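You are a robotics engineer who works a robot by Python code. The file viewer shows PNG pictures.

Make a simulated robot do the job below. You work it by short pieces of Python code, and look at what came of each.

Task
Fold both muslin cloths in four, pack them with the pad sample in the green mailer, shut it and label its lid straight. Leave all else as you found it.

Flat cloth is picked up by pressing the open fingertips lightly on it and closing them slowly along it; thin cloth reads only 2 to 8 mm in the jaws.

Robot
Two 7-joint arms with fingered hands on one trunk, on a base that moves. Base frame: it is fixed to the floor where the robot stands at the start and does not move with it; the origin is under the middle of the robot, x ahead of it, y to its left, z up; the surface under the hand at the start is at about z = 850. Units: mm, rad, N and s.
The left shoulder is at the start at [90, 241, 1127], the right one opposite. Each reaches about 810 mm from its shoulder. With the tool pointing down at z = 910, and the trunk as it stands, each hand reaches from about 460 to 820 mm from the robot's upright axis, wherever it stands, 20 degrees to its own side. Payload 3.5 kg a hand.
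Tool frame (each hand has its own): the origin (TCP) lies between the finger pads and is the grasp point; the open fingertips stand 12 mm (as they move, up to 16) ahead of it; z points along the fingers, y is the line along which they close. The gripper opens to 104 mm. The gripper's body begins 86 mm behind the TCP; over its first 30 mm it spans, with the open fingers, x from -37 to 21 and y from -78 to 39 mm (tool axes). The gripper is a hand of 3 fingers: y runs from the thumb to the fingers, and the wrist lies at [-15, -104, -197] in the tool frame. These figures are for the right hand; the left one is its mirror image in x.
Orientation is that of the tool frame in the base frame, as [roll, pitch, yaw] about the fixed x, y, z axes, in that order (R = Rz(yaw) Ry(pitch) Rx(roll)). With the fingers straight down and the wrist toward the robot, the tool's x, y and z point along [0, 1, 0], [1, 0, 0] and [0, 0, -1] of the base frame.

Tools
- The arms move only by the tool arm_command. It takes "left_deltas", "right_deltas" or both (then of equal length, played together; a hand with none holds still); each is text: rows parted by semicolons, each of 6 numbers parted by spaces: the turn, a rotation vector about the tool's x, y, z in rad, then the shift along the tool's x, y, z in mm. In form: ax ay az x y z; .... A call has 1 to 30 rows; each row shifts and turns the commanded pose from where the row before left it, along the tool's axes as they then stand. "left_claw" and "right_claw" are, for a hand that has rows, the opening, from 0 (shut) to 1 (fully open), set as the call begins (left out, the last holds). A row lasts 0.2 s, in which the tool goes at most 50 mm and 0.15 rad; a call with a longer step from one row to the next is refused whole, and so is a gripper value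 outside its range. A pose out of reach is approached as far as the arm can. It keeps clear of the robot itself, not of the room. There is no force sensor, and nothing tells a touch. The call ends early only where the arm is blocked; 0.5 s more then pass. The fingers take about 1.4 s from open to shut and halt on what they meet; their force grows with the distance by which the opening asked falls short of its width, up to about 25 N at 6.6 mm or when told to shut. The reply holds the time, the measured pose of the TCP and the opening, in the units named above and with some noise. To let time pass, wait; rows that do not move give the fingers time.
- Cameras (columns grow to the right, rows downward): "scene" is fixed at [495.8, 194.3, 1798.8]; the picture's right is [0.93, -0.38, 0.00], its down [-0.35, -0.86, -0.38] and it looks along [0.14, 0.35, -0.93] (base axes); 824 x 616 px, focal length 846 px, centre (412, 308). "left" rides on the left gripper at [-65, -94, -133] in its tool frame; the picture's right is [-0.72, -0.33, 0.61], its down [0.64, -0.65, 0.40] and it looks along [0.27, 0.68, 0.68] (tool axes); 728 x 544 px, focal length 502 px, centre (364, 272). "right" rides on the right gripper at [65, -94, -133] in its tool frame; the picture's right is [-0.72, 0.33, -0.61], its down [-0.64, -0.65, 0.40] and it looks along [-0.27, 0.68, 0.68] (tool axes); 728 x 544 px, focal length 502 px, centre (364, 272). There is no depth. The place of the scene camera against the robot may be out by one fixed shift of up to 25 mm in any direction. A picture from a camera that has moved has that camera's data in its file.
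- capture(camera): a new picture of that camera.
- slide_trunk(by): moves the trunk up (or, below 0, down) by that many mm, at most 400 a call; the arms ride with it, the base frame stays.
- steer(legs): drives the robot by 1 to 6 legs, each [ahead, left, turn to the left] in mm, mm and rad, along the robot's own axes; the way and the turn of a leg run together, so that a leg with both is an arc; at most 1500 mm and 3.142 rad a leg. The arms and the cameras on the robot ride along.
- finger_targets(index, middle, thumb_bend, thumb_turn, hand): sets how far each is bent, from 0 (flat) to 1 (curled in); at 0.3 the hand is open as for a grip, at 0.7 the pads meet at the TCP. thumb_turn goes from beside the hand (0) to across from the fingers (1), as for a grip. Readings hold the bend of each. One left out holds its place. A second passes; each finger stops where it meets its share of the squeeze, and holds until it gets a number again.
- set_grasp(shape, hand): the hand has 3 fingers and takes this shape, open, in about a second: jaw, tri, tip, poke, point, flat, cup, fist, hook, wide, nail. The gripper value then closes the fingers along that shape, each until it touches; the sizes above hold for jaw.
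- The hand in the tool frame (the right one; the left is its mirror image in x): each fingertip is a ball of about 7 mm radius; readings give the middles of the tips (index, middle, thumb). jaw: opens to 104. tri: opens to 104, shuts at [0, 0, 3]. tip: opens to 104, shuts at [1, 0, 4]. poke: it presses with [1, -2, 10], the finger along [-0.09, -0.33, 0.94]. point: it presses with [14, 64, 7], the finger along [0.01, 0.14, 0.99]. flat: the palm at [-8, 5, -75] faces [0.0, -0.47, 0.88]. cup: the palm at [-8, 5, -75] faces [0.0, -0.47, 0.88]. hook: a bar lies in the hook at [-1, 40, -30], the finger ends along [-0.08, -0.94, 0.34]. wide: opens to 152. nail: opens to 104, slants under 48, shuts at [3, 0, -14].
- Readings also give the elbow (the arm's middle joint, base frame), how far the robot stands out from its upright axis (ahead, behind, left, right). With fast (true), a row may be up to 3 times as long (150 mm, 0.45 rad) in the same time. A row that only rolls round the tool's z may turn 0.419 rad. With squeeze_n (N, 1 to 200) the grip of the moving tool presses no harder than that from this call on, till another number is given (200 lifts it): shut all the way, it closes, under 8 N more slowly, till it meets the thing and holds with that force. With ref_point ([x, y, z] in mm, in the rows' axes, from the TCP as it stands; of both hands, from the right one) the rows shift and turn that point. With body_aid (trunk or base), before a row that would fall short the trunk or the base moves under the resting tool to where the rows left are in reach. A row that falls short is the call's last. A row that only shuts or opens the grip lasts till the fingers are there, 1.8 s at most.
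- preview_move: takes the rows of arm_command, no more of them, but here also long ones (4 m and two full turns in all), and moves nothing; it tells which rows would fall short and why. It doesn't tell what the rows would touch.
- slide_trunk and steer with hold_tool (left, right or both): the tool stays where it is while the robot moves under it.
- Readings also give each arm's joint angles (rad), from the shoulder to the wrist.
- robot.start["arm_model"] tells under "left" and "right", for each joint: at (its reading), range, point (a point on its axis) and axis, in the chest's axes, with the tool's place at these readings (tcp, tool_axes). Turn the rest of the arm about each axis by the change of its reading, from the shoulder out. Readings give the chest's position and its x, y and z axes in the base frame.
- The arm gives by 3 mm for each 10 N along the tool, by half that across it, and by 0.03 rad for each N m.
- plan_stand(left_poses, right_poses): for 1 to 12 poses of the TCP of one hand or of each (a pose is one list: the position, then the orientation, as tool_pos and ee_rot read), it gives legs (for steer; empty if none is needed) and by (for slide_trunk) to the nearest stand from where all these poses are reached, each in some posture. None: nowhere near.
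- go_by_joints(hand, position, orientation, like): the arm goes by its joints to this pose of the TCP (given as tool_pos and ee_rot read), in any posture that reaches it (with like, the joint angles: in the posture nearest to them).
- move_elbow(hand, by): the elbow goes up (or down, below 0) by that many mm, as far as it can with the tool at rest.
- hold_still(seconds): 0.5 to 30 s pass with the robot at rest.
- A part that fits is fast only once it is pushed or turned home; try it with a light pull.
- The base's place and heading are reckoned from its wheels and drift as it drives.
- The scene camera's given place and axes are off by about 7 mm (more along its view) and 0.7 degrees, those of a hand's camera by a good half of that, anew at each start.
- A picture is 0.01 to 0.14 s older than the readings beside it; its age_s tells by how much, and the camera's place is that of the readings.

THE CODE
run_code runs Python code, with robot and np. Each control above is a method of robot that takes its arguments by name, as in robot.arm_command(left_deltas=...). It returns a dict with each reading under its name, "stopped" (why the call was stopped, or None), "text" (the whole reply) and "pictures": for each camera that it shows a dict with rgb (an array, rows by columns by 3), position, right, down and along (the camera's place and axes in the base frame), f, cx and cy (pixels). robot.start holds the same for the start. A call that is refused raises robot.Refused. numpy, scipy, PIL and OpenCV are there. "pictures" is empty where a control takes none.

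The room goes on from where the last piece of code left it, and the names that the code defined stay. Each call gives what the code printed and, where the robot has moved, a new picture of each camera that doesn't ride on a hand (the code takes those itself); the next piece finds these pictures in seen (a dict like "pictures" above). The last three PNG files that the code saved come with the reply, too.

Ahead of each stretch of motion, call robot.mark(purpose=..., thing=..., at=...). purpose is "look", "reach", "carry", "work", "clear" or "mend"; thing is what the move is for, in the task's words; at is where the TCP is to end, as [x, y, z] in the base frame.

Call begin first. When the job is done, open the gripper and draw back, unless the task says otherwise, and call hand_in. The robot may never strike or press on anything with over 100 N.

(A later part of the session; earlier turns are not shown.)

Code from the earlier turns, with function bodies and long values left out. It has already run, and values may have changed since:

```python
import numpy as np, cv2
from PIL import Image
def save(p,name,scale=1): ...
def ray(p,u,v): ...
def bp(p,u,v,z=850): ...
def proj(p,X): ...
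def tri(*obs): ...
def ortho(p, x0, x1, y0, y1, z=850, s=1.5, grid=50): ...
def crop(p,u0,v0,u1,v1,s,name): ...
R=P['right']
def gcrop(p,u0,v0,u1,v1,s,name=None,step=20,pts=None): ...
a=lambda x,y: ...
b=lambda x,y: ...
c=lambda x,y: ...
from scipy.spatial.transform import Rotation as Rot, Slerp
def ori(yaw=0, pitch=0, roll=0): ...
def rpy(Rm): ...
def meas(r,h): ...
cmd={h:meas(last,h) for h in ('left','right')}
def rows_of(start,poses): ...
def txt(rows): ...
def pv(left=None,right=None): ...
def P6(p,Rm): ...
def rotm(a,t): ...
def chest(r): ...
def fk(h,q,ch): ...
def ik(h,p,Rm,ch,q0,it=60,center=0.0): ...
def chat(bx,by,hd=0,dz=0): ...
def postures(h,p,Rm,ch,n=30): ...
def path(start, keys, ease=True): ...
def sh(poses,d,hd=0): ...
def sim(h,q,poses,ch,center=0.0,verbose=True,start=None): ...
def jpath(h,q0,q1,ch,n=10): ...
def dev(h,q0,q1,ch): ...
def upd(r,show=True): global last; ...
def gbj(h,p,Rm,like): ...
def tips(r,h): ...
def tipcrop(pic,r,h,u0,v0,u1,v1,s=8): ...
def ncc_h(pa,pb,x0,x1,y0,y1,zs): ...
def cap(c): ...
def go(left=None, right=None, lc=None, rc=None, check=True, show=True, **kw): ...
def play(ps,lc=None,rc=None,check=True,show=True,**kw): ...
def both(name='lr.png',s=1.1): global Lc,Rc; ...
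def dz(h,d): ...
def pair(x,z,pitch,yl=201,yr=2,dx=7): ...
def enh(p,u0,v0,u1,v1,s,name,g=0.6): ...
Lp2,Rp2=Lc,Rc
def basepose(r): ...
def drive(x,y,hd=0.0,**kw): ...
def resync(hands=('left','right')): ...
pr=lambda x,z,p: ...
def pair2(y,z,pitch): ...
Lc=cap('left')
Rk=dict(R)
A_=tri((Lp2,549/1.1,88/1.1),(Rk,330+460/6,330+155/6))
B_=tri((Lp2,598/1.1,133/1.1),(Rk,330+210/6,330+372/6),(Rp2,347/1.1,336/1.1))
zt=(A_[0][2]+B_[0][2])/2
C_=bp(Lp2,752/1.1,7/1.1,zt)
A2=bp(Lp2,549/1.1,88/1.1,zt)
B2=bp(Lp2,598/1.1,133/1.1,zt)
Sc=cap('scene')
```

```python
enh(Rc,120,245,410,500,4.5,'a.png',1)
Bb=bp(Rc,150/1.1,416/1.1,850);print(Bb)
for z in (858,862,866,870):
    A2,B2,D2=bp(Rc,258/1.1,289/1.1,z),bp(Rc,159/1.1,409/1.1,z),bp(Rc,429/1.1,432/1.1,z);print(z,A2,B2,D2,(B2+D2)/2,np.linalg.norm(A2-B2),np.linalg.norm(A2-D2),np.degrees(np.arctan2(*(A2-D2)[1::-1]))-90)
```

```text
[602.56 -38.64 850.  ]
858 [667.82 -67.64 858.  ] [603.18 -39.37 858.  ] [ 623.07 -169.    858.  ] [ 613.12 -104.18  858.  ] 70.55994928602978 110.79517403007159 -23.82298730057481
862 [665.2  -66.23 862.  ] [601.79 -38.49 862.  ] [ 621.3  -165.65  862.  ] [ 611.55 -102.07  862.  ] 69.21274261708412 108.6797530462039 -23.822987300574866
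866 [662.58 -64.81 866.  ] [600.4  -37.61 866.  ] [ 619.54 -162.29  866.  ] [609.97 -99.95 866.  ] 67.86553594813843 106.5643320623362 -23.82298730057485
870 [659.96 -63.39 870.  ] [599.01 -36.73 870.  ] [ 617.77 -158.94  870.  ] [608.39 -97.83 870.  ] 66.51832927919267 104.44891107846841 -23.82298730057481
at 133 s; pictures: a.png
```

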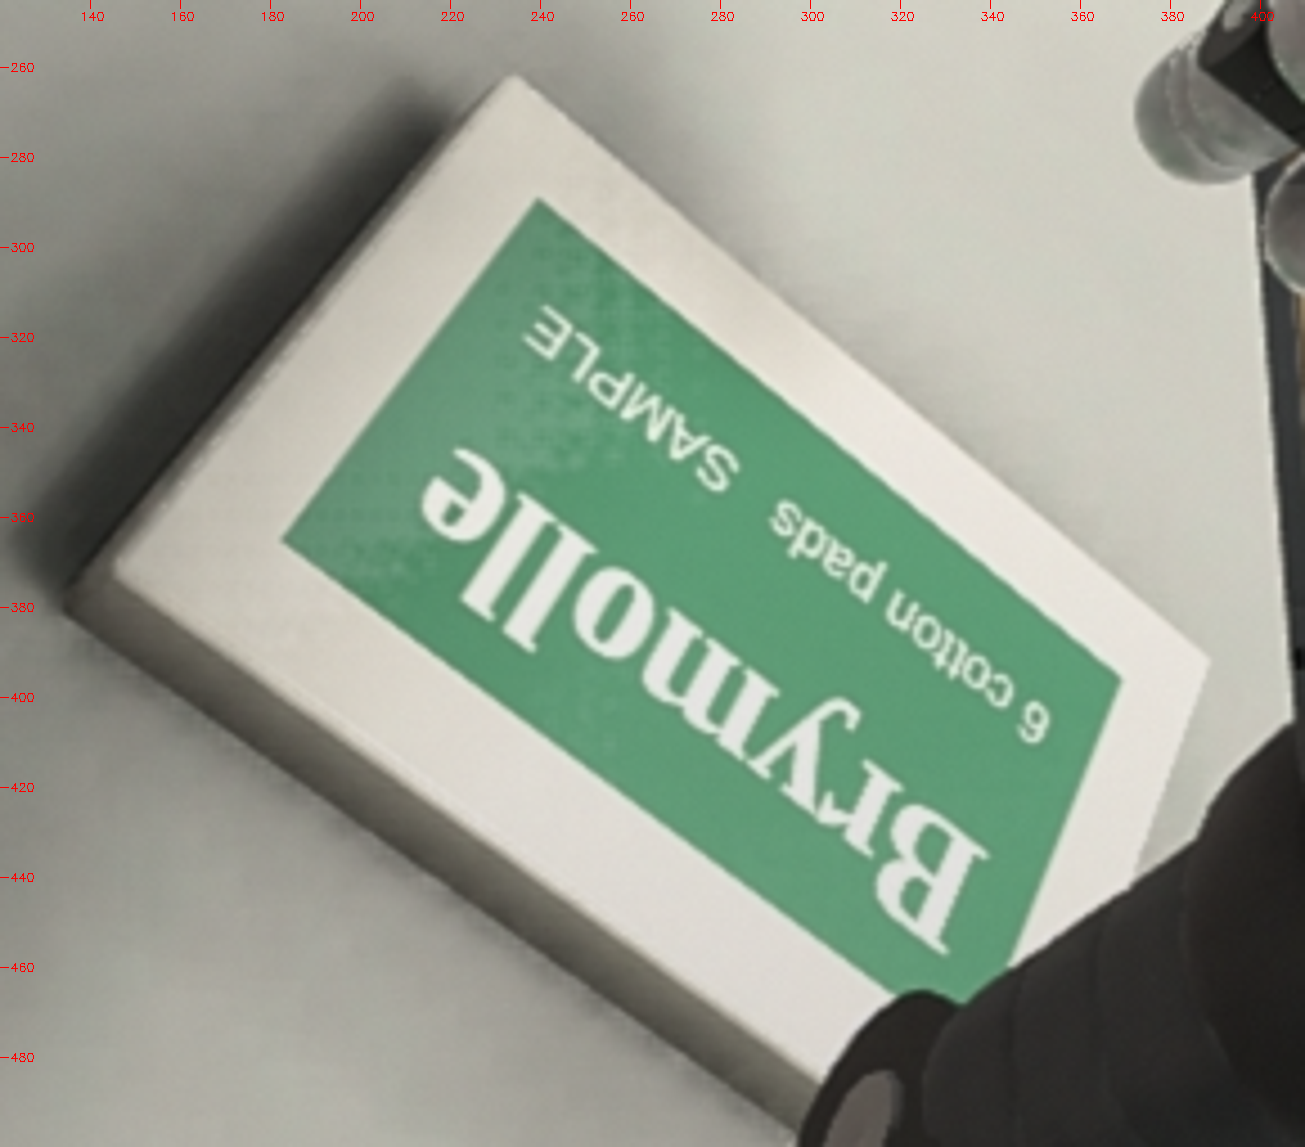

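```python
robot.mark(purpose='reach',thing='pad sample',at=[610,-99,863])
r=go(None,[(4,(609,-98,895),ori(-23.8)),(8,(610,-99,863),ori(-23.8))])
r=go(None,[(1,*cmd['right'])],rc=0,squeeze_n=9)
print(r['right_fingertips'],tips(r,'right'))
if 60<r['right_gripper_width']<74:
    robot.mark(purpose='carry',thing='pad sample',at=[578,425,985])
    r=go(None,[(4,(603,-92,915),ori(-23)),(9,(560,40,990),ori(-15)),(15,(550,290,1000),ori(-2)),(21,(576,425,975),ori(4))])
both()
```

```text
t 134.9 stopped None base [23.6, 429.0, 0.003] chest [96.2, 428.1, 1131.9]
left [ 498.   599.  1060.3] err [-2.  -1.   0.3] rot err [ 0.1 -0.   0.2] w 0.0 q [ 1.96  0.98 -1.37  1.89  1.95 -1.24 -0.26] elb [300.2, 905.2, 1167.3]
right [ 611.2 -100.9  864.1] err [ 1.2 -1.9  1.1] rot err [-0.3 -0.1  0.3] w 94.6 q [ 1.77  1.25 -1.8   1.43  1.13 -0.84  0.81] elb [234.1, -89.8, 1125.7]
t 136.6 stopped None base [23.6, 429.0, 0.003] chest [96.2, 428.1, 1131.9]
left [ 498.   599.  1060.3] err [-2.  -1.   0.3] rot err [ 0.1 -0.   0.2] w 0.0 q [ 1.96  0.98 -1.37  1.89  1.95 -1.24 -0.26] elb [300.2, 905.2, 1167.3]
right [ 611.  -100.9  864.2] err [ 1.  -1.9  1.2] rot err [-0.3 -0.1  0.3] w 66.5 q [ 1.77  1.25 -1.8   1.43  1.13 -0.84  0.81] elb [234.1, -89.8, 1125.7]
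[[6.0, 39.2, 3.6], [-10.9, 39.2, 4.2], [0.4, -41.2, 3.4]] [[ 649.34 -111.07  860.76]
 [ 642.6  -126.57  860.22]
 [ 573.4   -84.1   860.61]]
t 141.3 stopped None base [23.6, 429.0, 0.003] chest [94.1, 427.9, 1132.9]
left [ 498.   599.2 1060.7] err [-2.  -0.8  0.7] rot err [ 0.1 -0.1  0.2] w 0.0 q [ 1.95  0.98 -1.37  1.9   1.95 -1.24 -0.26] elb [301.9, 903.2, 1169.7]
right [577.3 423.8 976. ] err [ 1.3 -1.2  1. ] rot err [-0.3 -0.3 -0. ] w 0.0 q [ 1.97  0.28 -1.67  1.73  1.11 -1.4   1.44] elb [407.5, 131.4, 1187.3]
at 141 s; pictures: scene, lr.png
```

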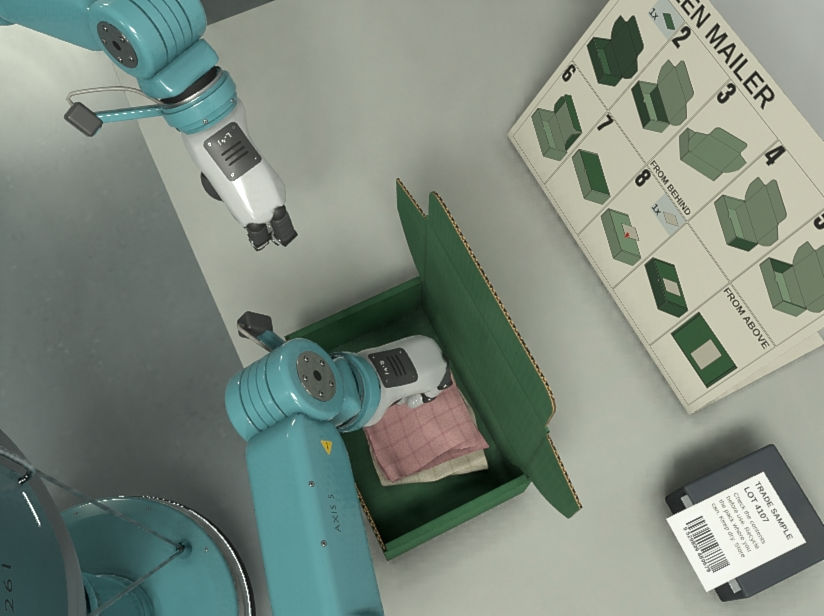

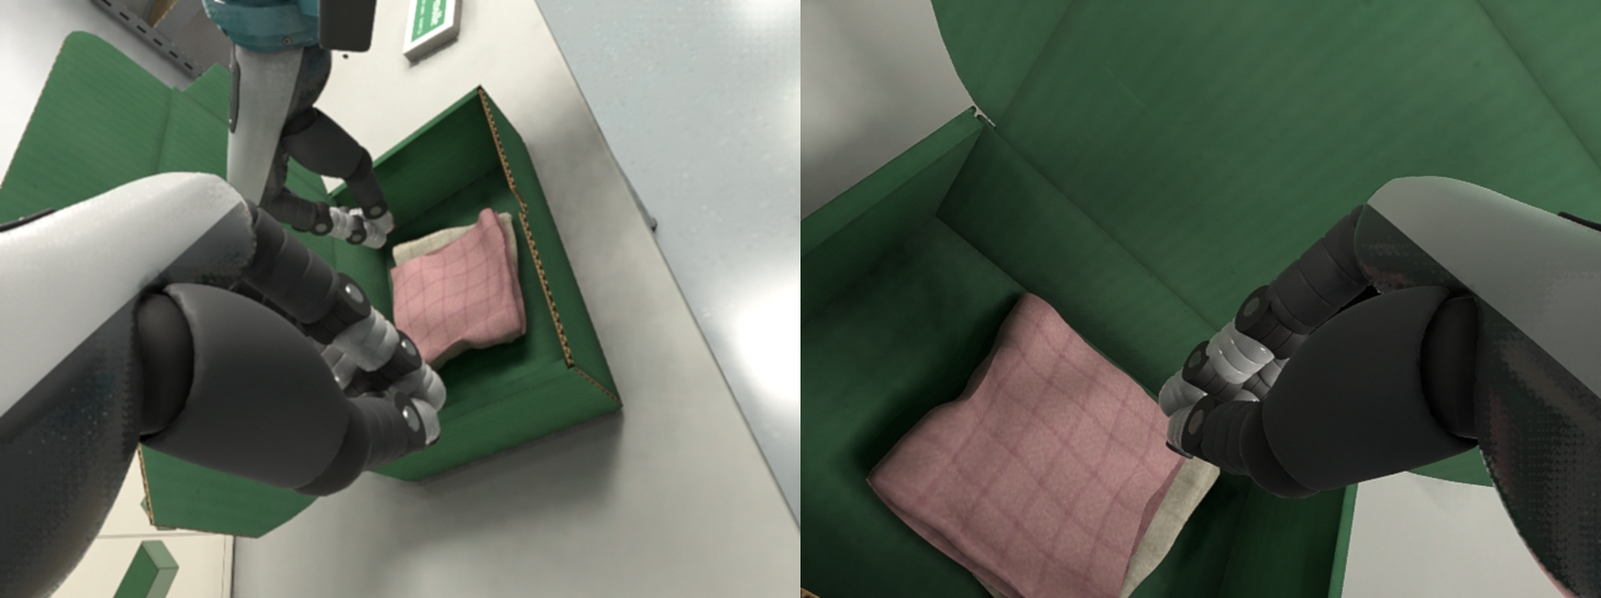

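```python
enh(Lc,340,0,460,80,10,'a.png',1)
print(bp(Lc,368,47,865),bp(Lc,373,57,850),bp(Lc,417,31,850),bp(Lc,414,22,865))
```

```text
[607.08  71.39 865.  ] [610.38  72.32 850.  ] [543.49  84.13 850.  ] [538.83  89.26 865.  ]
at 141 s; pictures: a.png
```

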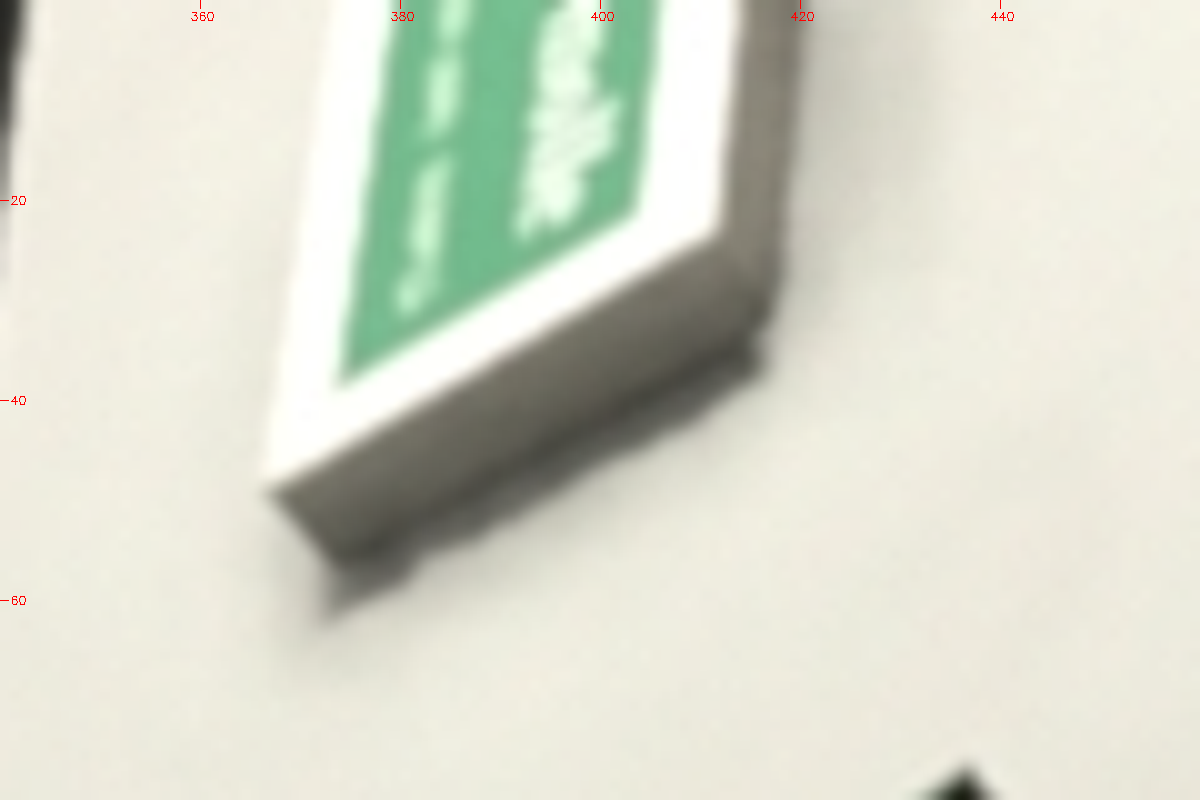

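```python
robot.mark(purpose='mend',thing='pad sample',at=[552,28,925])
r=go(None,[(5,(550,300,1000),ori(0)),(10,(545,110,975),ori(-7)),(15,(552,28,925),ori(-10))],rc=.9)
Rc=cap('right');enh(Rc,100,220,440,520,4,'a.png',1)
Image.fromarray(ortho(Rc,490,660,-60,110,z=865,s=5,grid=20)).save('o.png')
```

```text
t 144.7 stopped None base [23.6, 429.0, 0.003] chest [93.2, 428.6, 1134.9]
left [ 498.   599.3 1060.7] err [-2.  -0.7  0.7] rot err [ 0.1 -0.1  0.2] w 0.0 q [ 1.95  0.98 -1.38  1.9   1.95 -1.24 -0.26] elb [300.1, 902.9, 1174.5]
right [552.9  26.6 925.9] err [ 0.9 -1.4  0.9] rot err [ 0.1 -0.1  0. ] w 94.8 q [ 1.84  1.38 -1.69  1.97  1.08 -1.08  0.9 ] elb [200.2, -102.1, 1135.1]
at 145 s; pictures: scene, a.png, o.png
```

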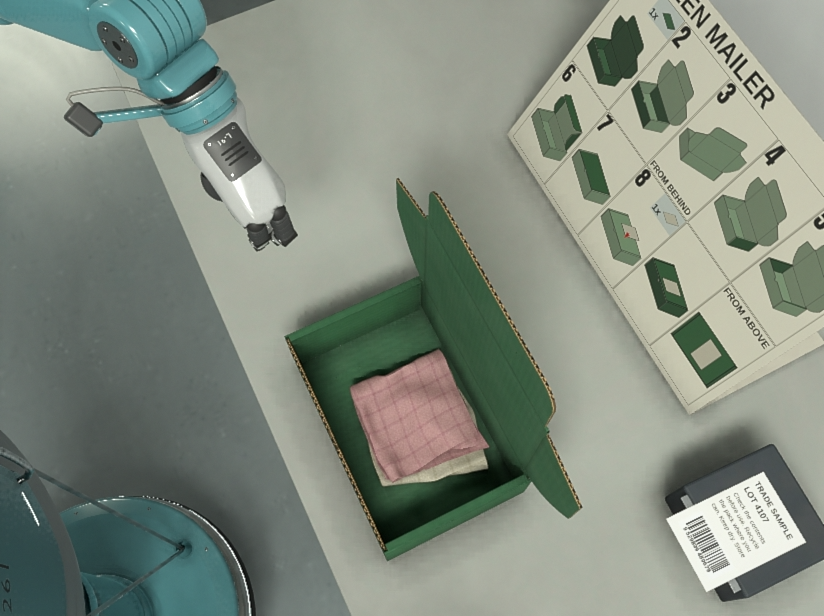

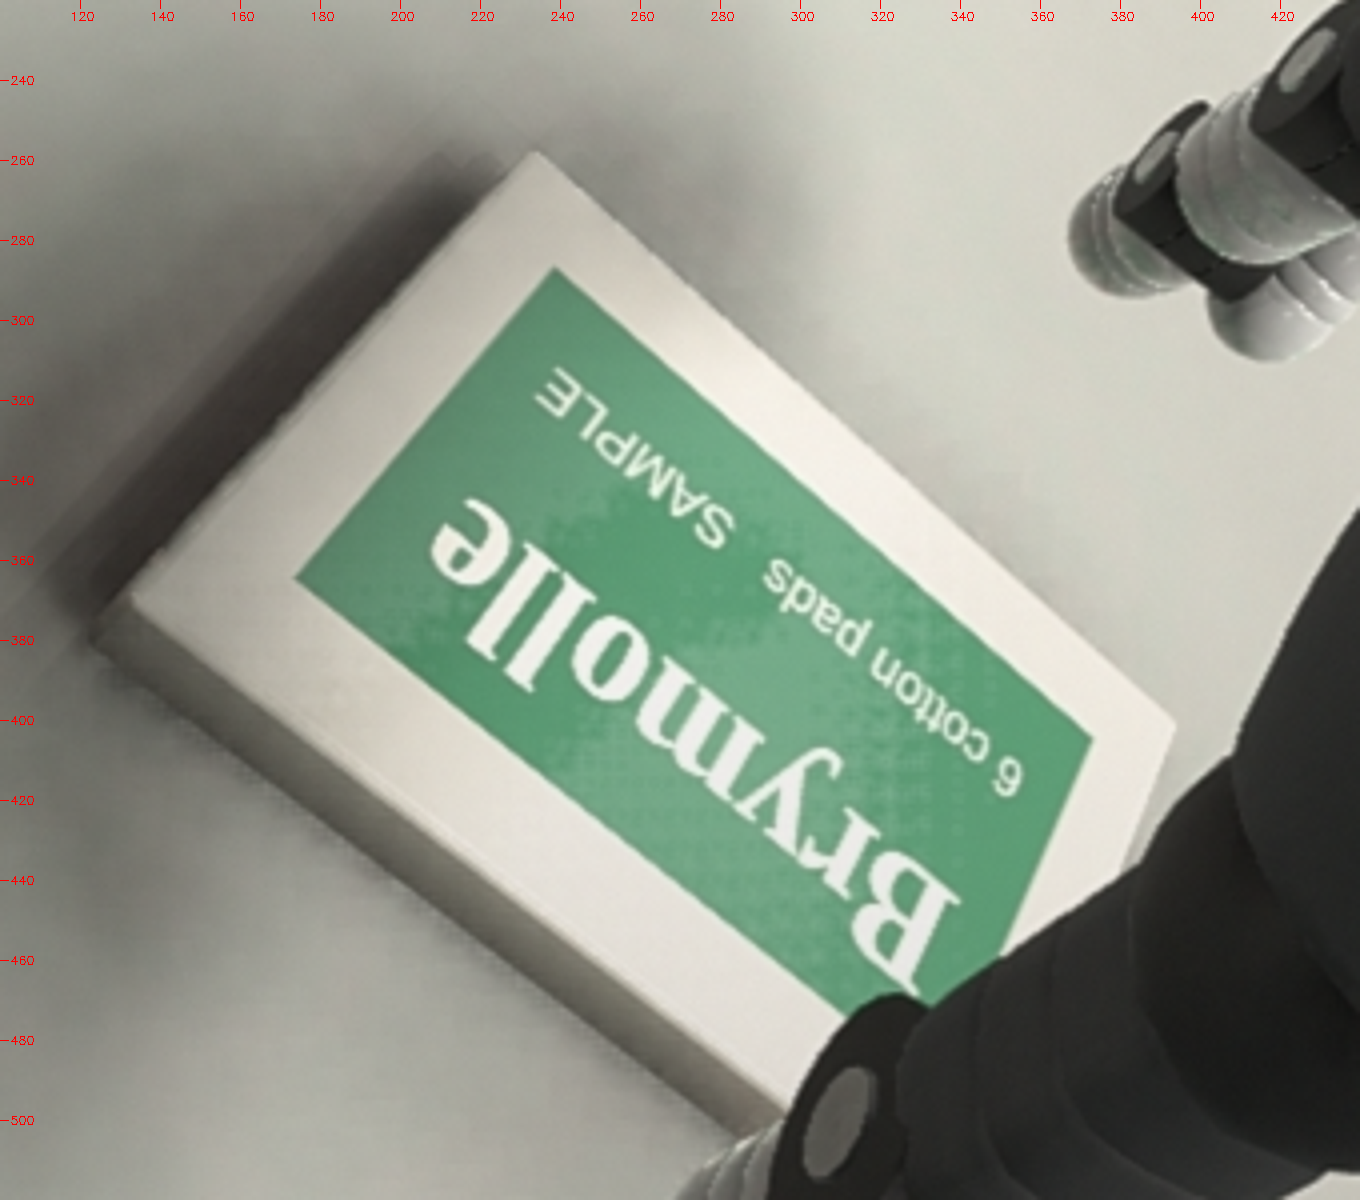

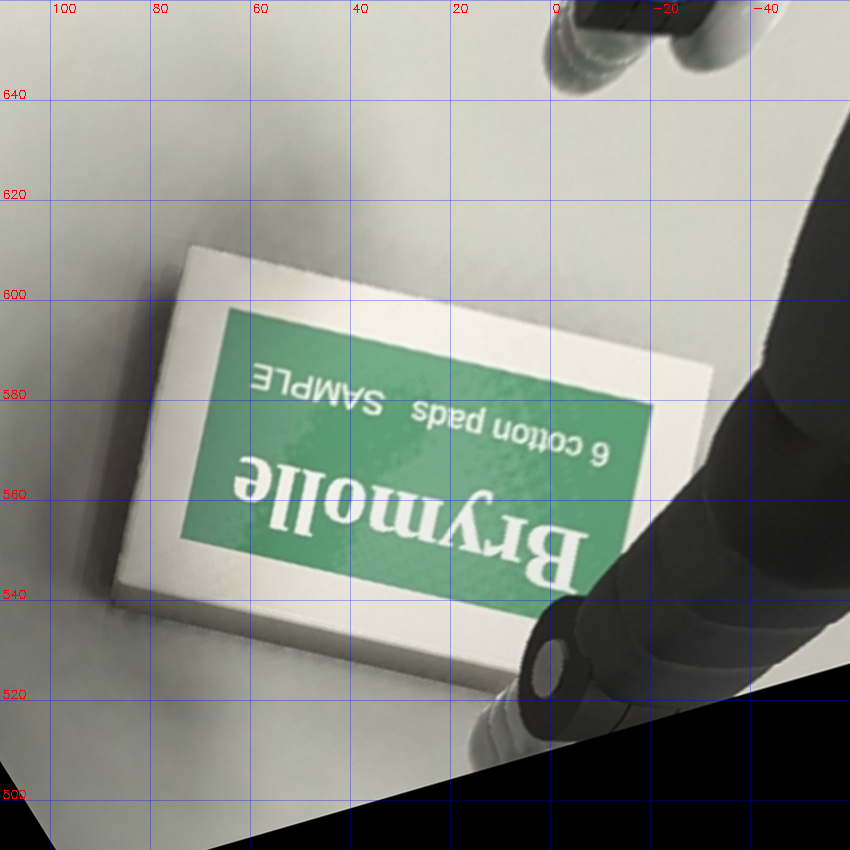

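```python
robot.mark(purpose='mend',thing='pad sample',at=[565,29,859])
r=go(None,[(4,(564.5,29,885),ori(-12.9)),(8,(565,29,859),ori(-12.9))])
r=go(None,[(4,*cmd['right'])],rc=.58,squeeze_n=14)
print(r['right_fingertips'],tips(r,'right'))
Ra=cap('right')
r=go(None,[(6,(564,32,900),ori(-12.9))])
print(r['right_fingertips'])
Rc=cap('right');Image.fromarray(np.hstack([Ra['rgb'],Rc['rgb']])).save('lr.png')
```

```text
t 146.8 stopped None base [23.6, 429.0, 0.003] chest [93.0, 428.7, 1135.0]
left [ 497.8  599.4 1060.7] err [-2.2 -0.6  0.7] rot err [ 0.1 -0.1  0.2] w 0.0 q [ 1.94  0.98 -1.38  1.9   1.95 -1.24 -0.27] elb [300.1, 902.9, 1174.5]
right [565.   27.5 862. ] err [ 0.  -1.5  3. ] rot err [ 0.1 -0.3  0.2] w 94.6 q [ 1.69  1.3  -1.73  1.9   0.91 -0.97  1.07] elb [221.0, -93.4, 1118.2]
t 148.3 stopped None base [23.6, 429.0, 0.003] chest [93.1, 428.8, 1134.9]
left [ 497.9  599.5 1060.6] err [-2.1 -0.5  0.6] rot err [ 0.1 -0.1  0.2] w 0.0 q [ 1.95  0.98 -1.38  1.9   1.95 -1.24 -0.26] elb [300.1, 902.9, 1174.5]
right [565.2  27.7 862.5] err [ 0.2 -1.3  3.5] rot err [ 0.2 -0.3  0.1] w 63.7 q [ 1.69  1.3  -1.73  1.9   0.91 -0.97  1.06] elb [221.0, -93.4, 1118.2]
[[5.6, 38.5, 3.4], [-10.8, 40.1, 3.6], [0.3, -39.1, 2.5]] [[604.    24.66 859.26]
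 [601.94   8.32 859.  ]
 [527.14  36.64 859.86]]
t 149.9 stopped None base [23.6, 429.0, 0.003] chest [93.3, 428.6, 1134.9]
left [ 498.   599.3 1060.7] err [-2.  -0.7  0.7] rot err [ 0.1 -0.   0.2] w 0.0 q [ 1.95  0.98 -1.38  1.9   1.95 -1.24 -0.26] elb [300.1, 902.9, 1174.5]
right [563.6  30.4 899.5] err [-0.4 -1.6 -0.5] rot err [ 0.1 -0.1  0.2] w 63.5 q [ 1.75  1.32 -1.67  1.93  1.   -1.07  1.  ] elb [215.1, -97.6, 1129.5]
[[5.6, 38.5, 3.4], [-10.8, 40.1, 3.6], [0.3, -39.1, 2.5]]
at 150 s; pictures: scene, lr.png
```

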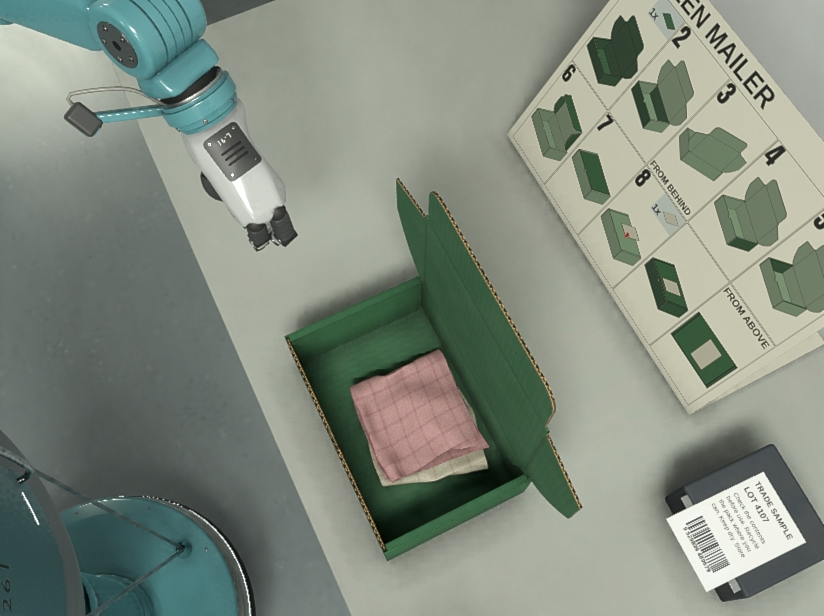

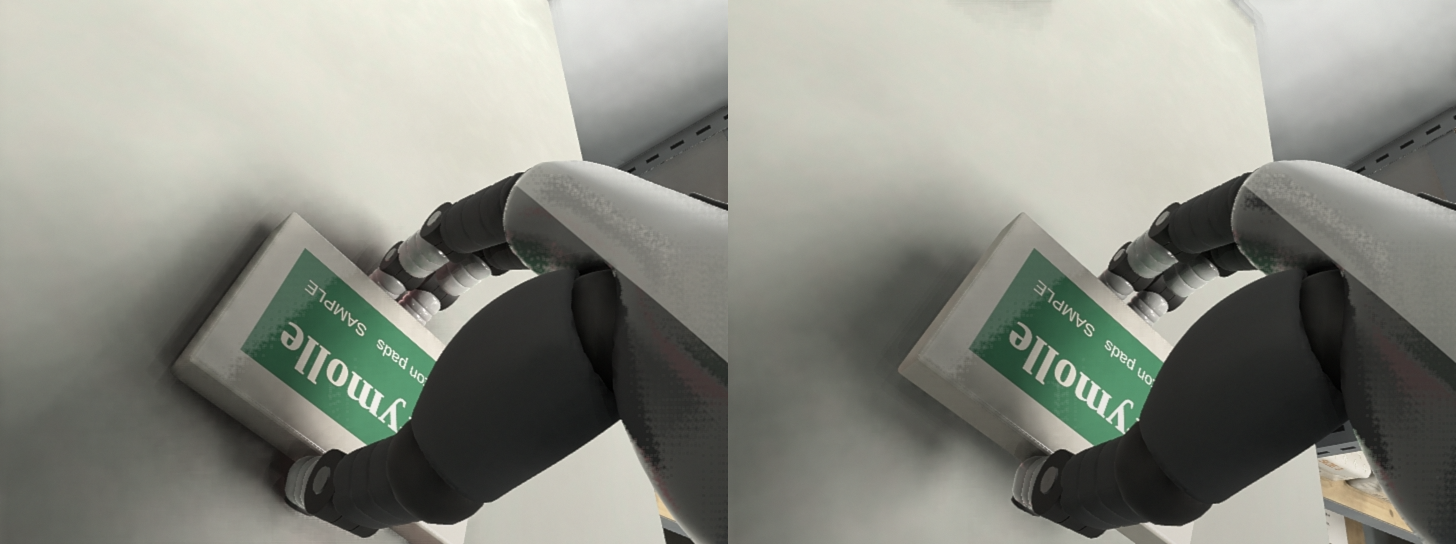

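```python
robot.mark(purpose='carry',thing='pad sample',at=[579,424,886])
r=go(None,[(6,(562,120,945),ori(-9)),(12,(565,270,962),ori(-2)),(18,(577,410,955),ori(4)),(22,(579,424,915),ori(4)),(26,(579,424,886),ori(4))])
both()
```

```text
t 155.6 stopped None base [23.6, 429.0, 0.003] chest [93.3, 428.6, 1134.9]
left [ 498.1  599.3 1060.6] err [-1.9 -0.7  0.6] rot err [ 0.1 -0.   0.2] w 0.0 q [ 1.95  0.98 -1.38  1.9   1.95 -1.24 -0.26] elb [300.1, 902.9, 1174.5]
right [580.4 423.6 887.3] err [ 1.4 -0.4  1.3] rot err [-0.1 -0.   0.1] w 63.4 q [ 1.75  0.28 -1.71  1.72  0.89 -1.34  1.5 ] elb [411.6, 131.2, 1123.3]
at 156 s; pictures: scene, lr.png
```

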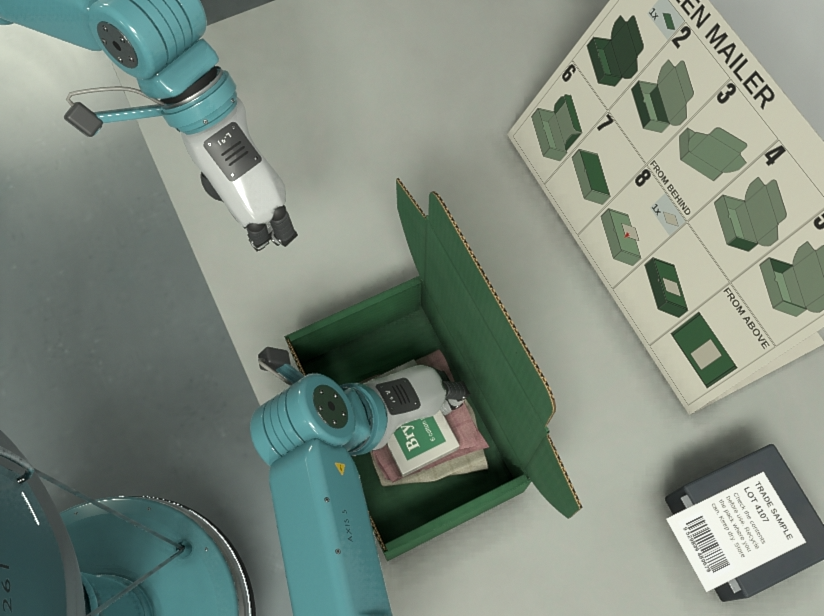

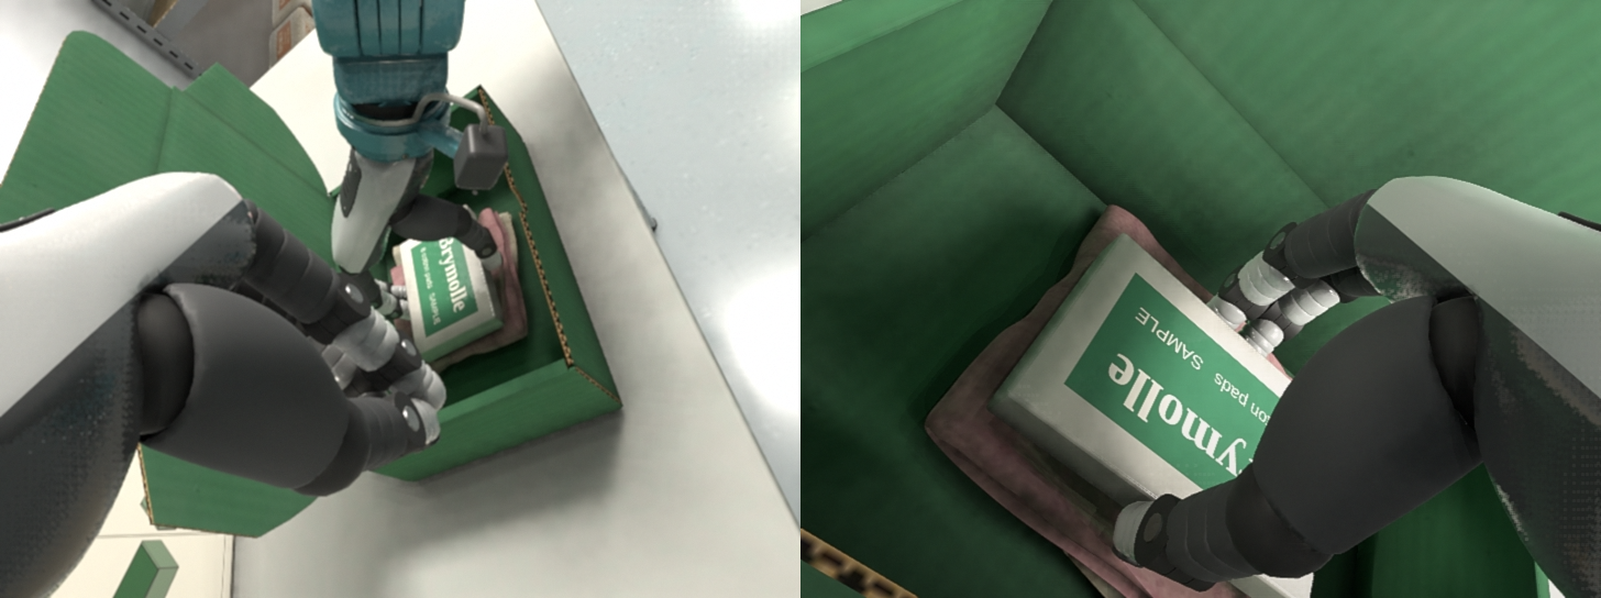

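```python
def avg(c,n=4):
    ps=[cap(c) for _ in range(n)];p=dict(ps[0]);p['rgb']=np.mean([q['rgb'].astype(float) for q in ps],0).astype(np.uint8)
    for k in ('position','right','down','along'): p[k]=np.mean([q[k] for q in ps],0)
    return p
La=avg('left');Sa=avg('scene')
enh(La,0,0,330,300,4.5,'a.png',.8);enh(La,100,290,600,510,3,'b.png',.8);enh(Sa,270,160,600,570,3.5,'c.png',.8)
```

```text
at 156 s; pictures: a.png, b.png, c.png
```

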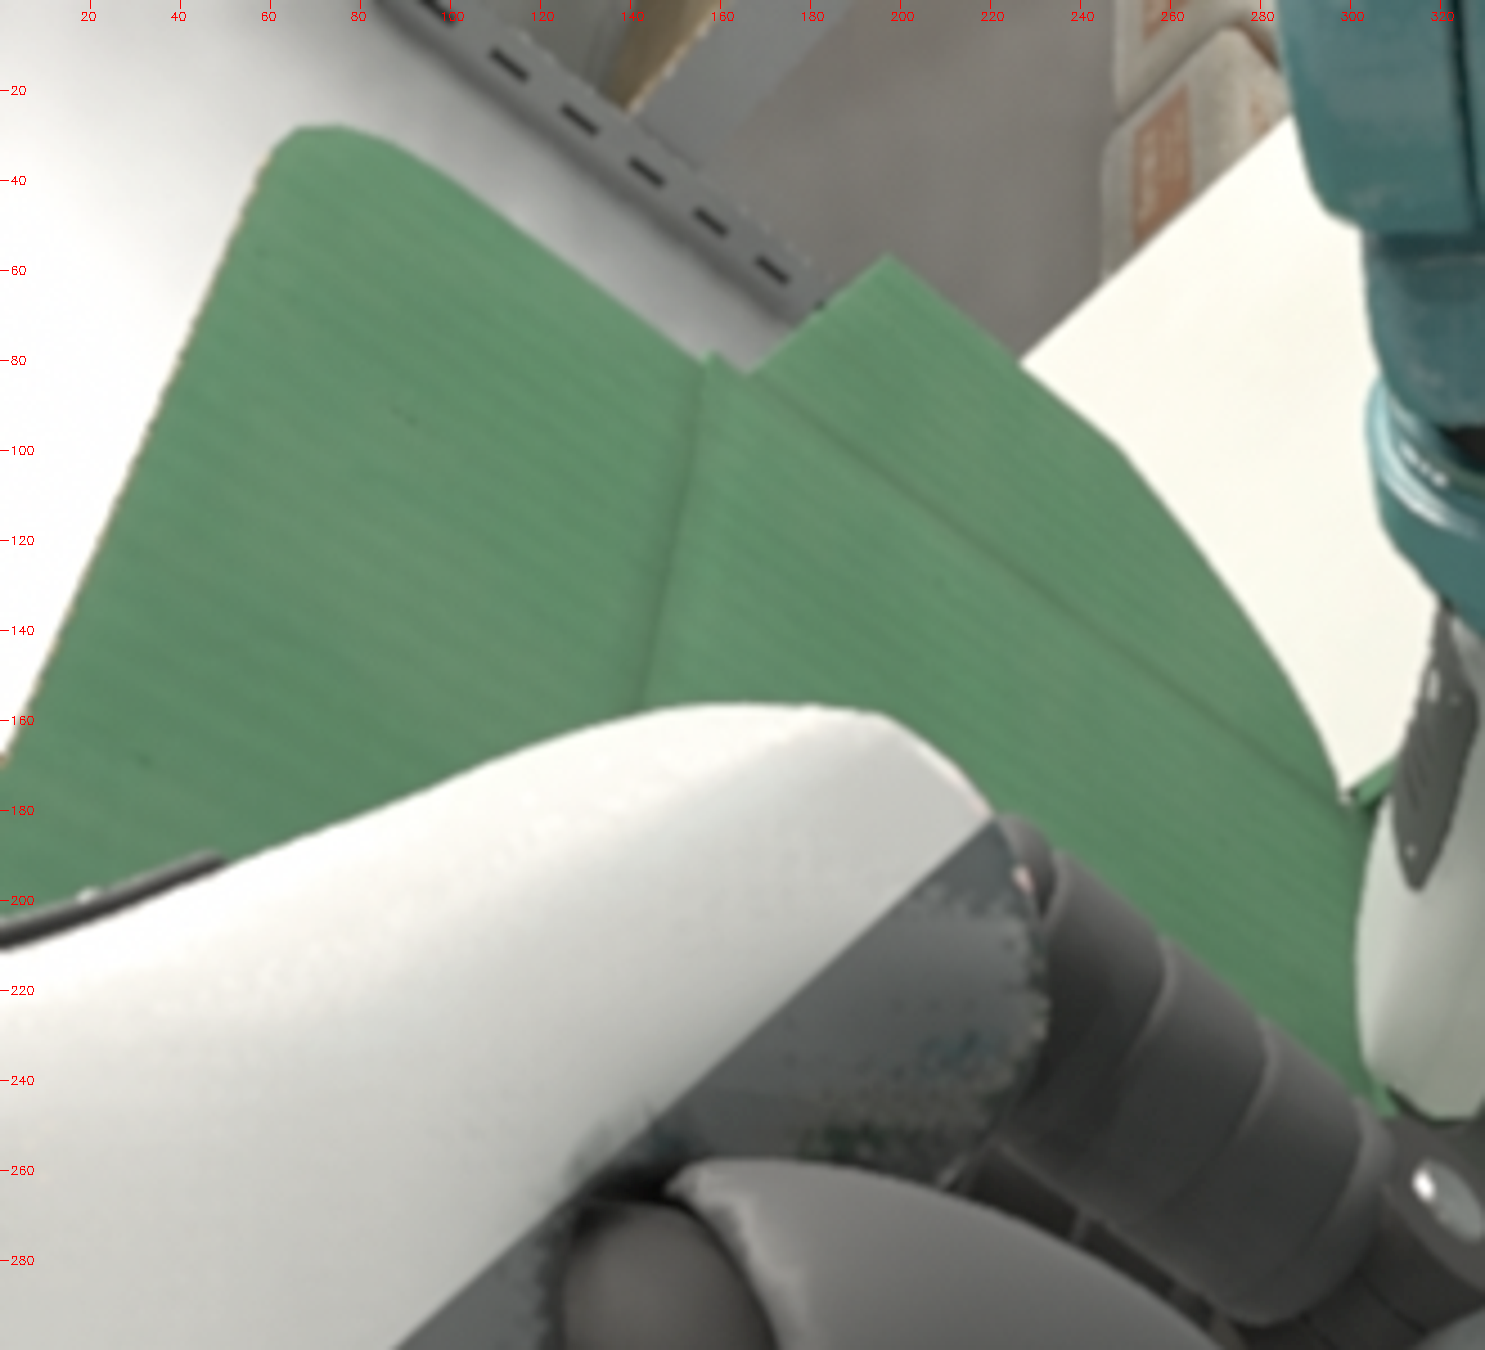

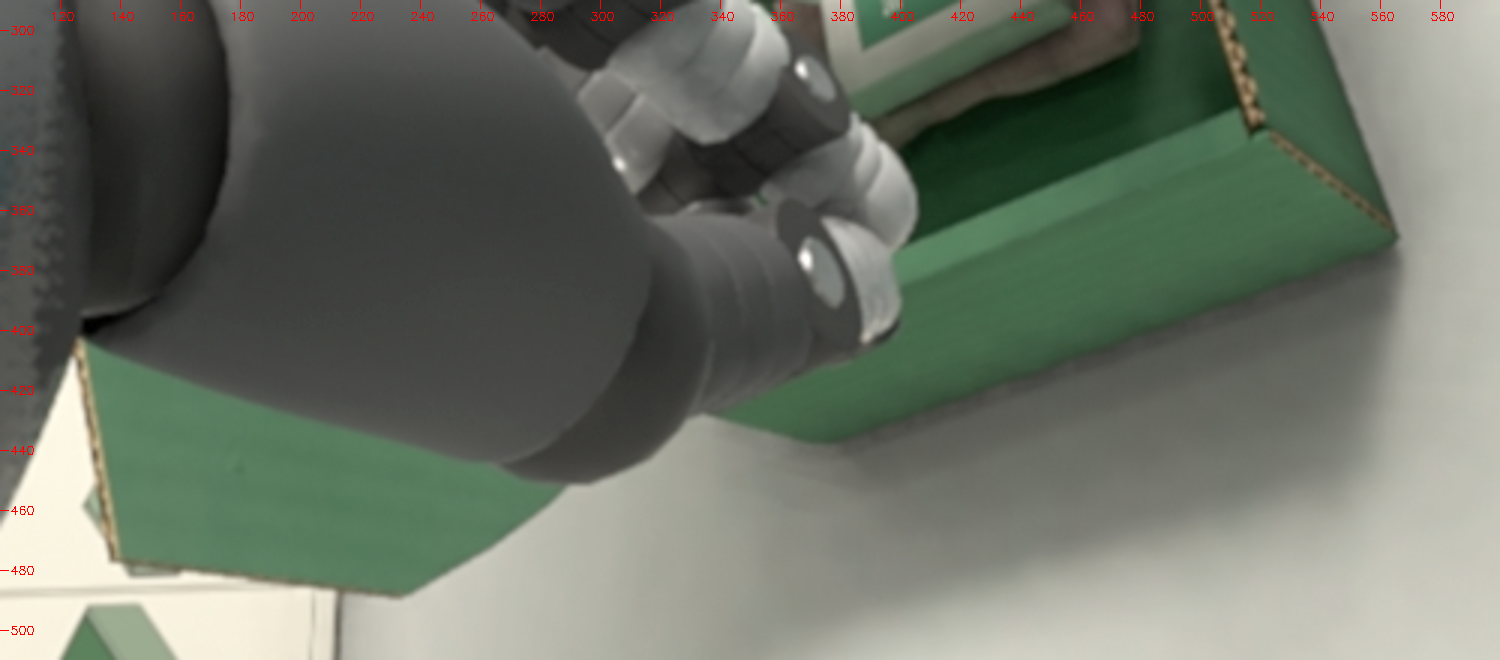

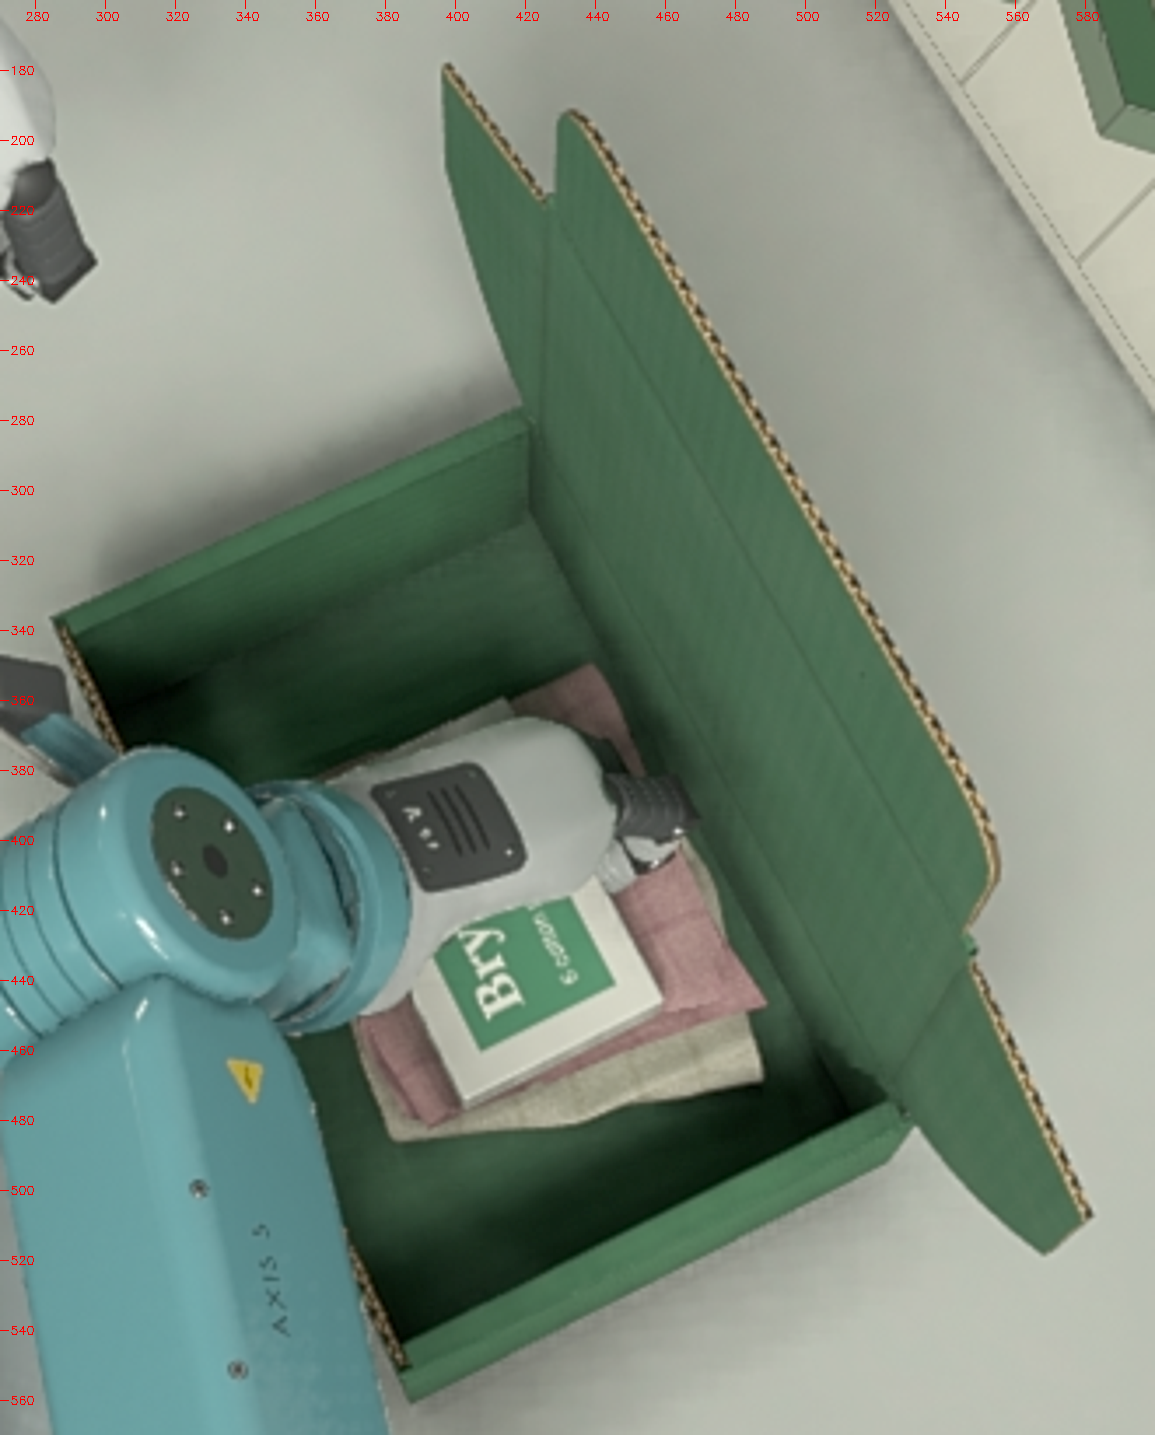

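```python
from scipy.optimize import least_squares
def corr(p,x):
    q=dict(p);Z=Rot.from_rotvec(x[3:6]).as_matrix();q['position']=p['position']+x[:3]
    for k in ('right','down','along'): q[k]=Z@p[k]
    return q
a=lambda x,y:(x/4.5,y/4.5);b=lambda x,y:(100+x/3,290+y/3);c=lambda x,y:(270+x/3.5,160+y/3.5)
OB={'FLt':(b(1268,134),c(50,618)),'FRt':((437.3,79),c(402,1373)),'lidR':(a(714,352),c(975,945)),'Rroot':(a(748,374),c(970,965)),'Rtip':(a(889,254),c(1092,1216)),'R2':(a(1119,448),c(1045,1254)),'Rbot':(a(1342,803),c(903,1108)),'Ltip':(b(113,561),c(446,64)),'L2':(b(404,597),c(443,168)),'speck':(a(143,762),c(862,676))}
FLb=bp(La,*b(1398,238));BLb=bp(La,*b(825,443));print('FLb',FLb,'BLb',BLb)
def res(x):
    Sx=corr(Sa,x);out=[]
    T={}
    for k,(l,s) in OB.items():
        d1,d2=ray(La,*l),ray(Sx,*s);n=np.cross(d1,d2);n/=np.linalg.norm(n);out.append(n@(La['position']-Sx['position'])/1.0)
        A=np.zeros((3,3));bb=np.zeros(3)
        for d,o in ((d1,La['position']),(d2,Sx['position'])):
            M=np.eye(3)-np.outer(d,d);A+=M;bb+=M@o
        T[k]=np.linalg.solve(A,bb)
    out+=list((T['FLt']-FLb)[:2]/1.0)+list((T['FRt']-bp(Sx,*c(411,1401)))[:2]/1.0)+[(T['FLt'][2]-T['FRt'][2])/1.0,(T['Ltip'][2]-T['Rtip'][2]),(T['L2'][2]-T['R2'][2])]
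    return np.r_[out,x[:3]/10,x[3:]/.012]
sol=least_squares(res,np.zeros(6),x_scale=[1,1,1,.001,.001,.001]);XS=sol.x;print(XS,np.degrees(XS[3:]),sol.fun)
Sx=corr(Sa,XS)
for k,(l,s) in OB.items(): print(k,*tri((La,*l),(Sx,*s)))
print('FRb',bp(Sx,*c(411,1401)),'BRb',bp(Sx,*c(890,1162)))
for k,s,z in (('BLt',c(522,406),926),('BRt',c(914,1124),926),('lidL',c(550,195),1085),('Lroot',c(545,203),1078)): print(k,bp(Sx,*s,z))
```

```text
FLb [487.64 542.94 850.  ] BLb [650.09 554.36 850.  ]
[ -5.6  124.83 -25.7   -0.11   0.01  -0.02] [-6.23  0.49 -1.41] [ -1.87   2.31 -12.15  -9.34  -9.3   -4.04   1.48  -5.7   -1.02  41.03  -5.6    9.84   1.33   8.54  -0.25  -2.44  -1.56  -0.56  12.48  -2.57  -9.07   0.71
  -2.05]
FLt [482.  552.8 944.5] [0.9 0.9]
FRt [495.3 321.3 944.8] [1.2 1.2]
lidR [ 646.1  351.9 1095.4] [6.1 6.1]
Rroot [ 645.8  349.3 1088.7] [4.7 4.7]
Rtip [ 651.4  286.6 1066.7] [4.6 4.6]
R2 [ 652.   281.8 1009.2] [2. 2.]
Rbot [649.7 331.  943.7] [0.7 0.7]
Ltip [ 630.9  615.7 1064.3] [2.8 2.8]
L2 [ 630.2  613.2 1007.7] [0.5 0.5]
speck [ 660.6  433.1 1130.7] [20.5 20.5]
FRb [494.01 312.75 850.  ] BRb [656.25 318.82 850.  ]
BLt [636.93 564.65 926.  ]
BRt [653.4  325.64 926.  ]
lidL [ 638.18  566.85 1085.  ]
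Lroot [ 637.64  567.87 1078.  ]
at 156 s; pictures: none, as the robot has not moved
```

```python
del OB['speck']
sol=least_squares(res,np.zeros(6),x_scale=[1,1,1,.001,.001,.001]);XS=sol.x;print(XS,np.degrees(XS[3:]),sol.fun)
Sx=corr(Sa,XS)
for k,(l,s) in OB.items(): print(k,*tri((La,*l),(Sx,*s)))
print('FRb',bp(Sx,*c(411,1401)),'BRb',bp(Sx,*c(890,1162)))
for k,s,z in (('BLt',c(522,406),926),('BRt',c(914,1124),926),('lidL',c(550,195),1085),('Lroot',c(545,203),1078),('tuck top a',c(600,142),1150),('tuck top b',c(970,800),1150)): print(k,bp(Sx,*s,z))
def plane_hit(p,u,v,P0,n):
    d=ray(p,u,v);return p['position']+d*((np.array(P0)-p['position'])@n)/(d@n)
```

```text
[-6.06 -0.3  -8.69 -0.   -0.01 -0.  ] [-0.07 -0.32 -0.19] [-0.32 -0.53 -0.93  1.49 -1.27 -0.05  1.68  0.05  0.4   0.17 -0.08 -1.05  0.71  1.45 -1.15  0.74 -0.61 -0.03 -0.87 -0.09 -0.47 -0.27]
FLt [487.8 542.9 923.5] [0.2 0.2]
FRt [505.2 289.9 922. ] [0.3 0.3]
lidR [ 668.6  312.6 1083. ] [0.5 0.5]
Rroot [ 668.2  310.4 1075.8] [0.7 0.7]
Rtip [ 672.9  245.4 1053.1] [0.6 0.6]
R2 [672.7 245.8 992.2] [0. 0.]
Rbot [669.4 304.1 923.7] [0.8 0.8]
Ltip [ 649.2  608.9 1051.9] [0. 0.]
L2 [647.4 608.5 993. ] [0.2 0.2]
FRb [506.22 289.2  850.  ] BRb [672.75 299.2  850.  ]
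BLt [651.54 553.22 926.  ]
BRt [669.11 297.99 926.  ]
lidL [ 652.71  541.93 1085.  ]
Lroot [ 652.12  543.63 1078.  ]
tuck top a [ 654.83  518.84 1150.  ]
tuck top b [ 665.57  332.01 1150.  ]
at 156 s; pictures: none, as the robot has not moved
```

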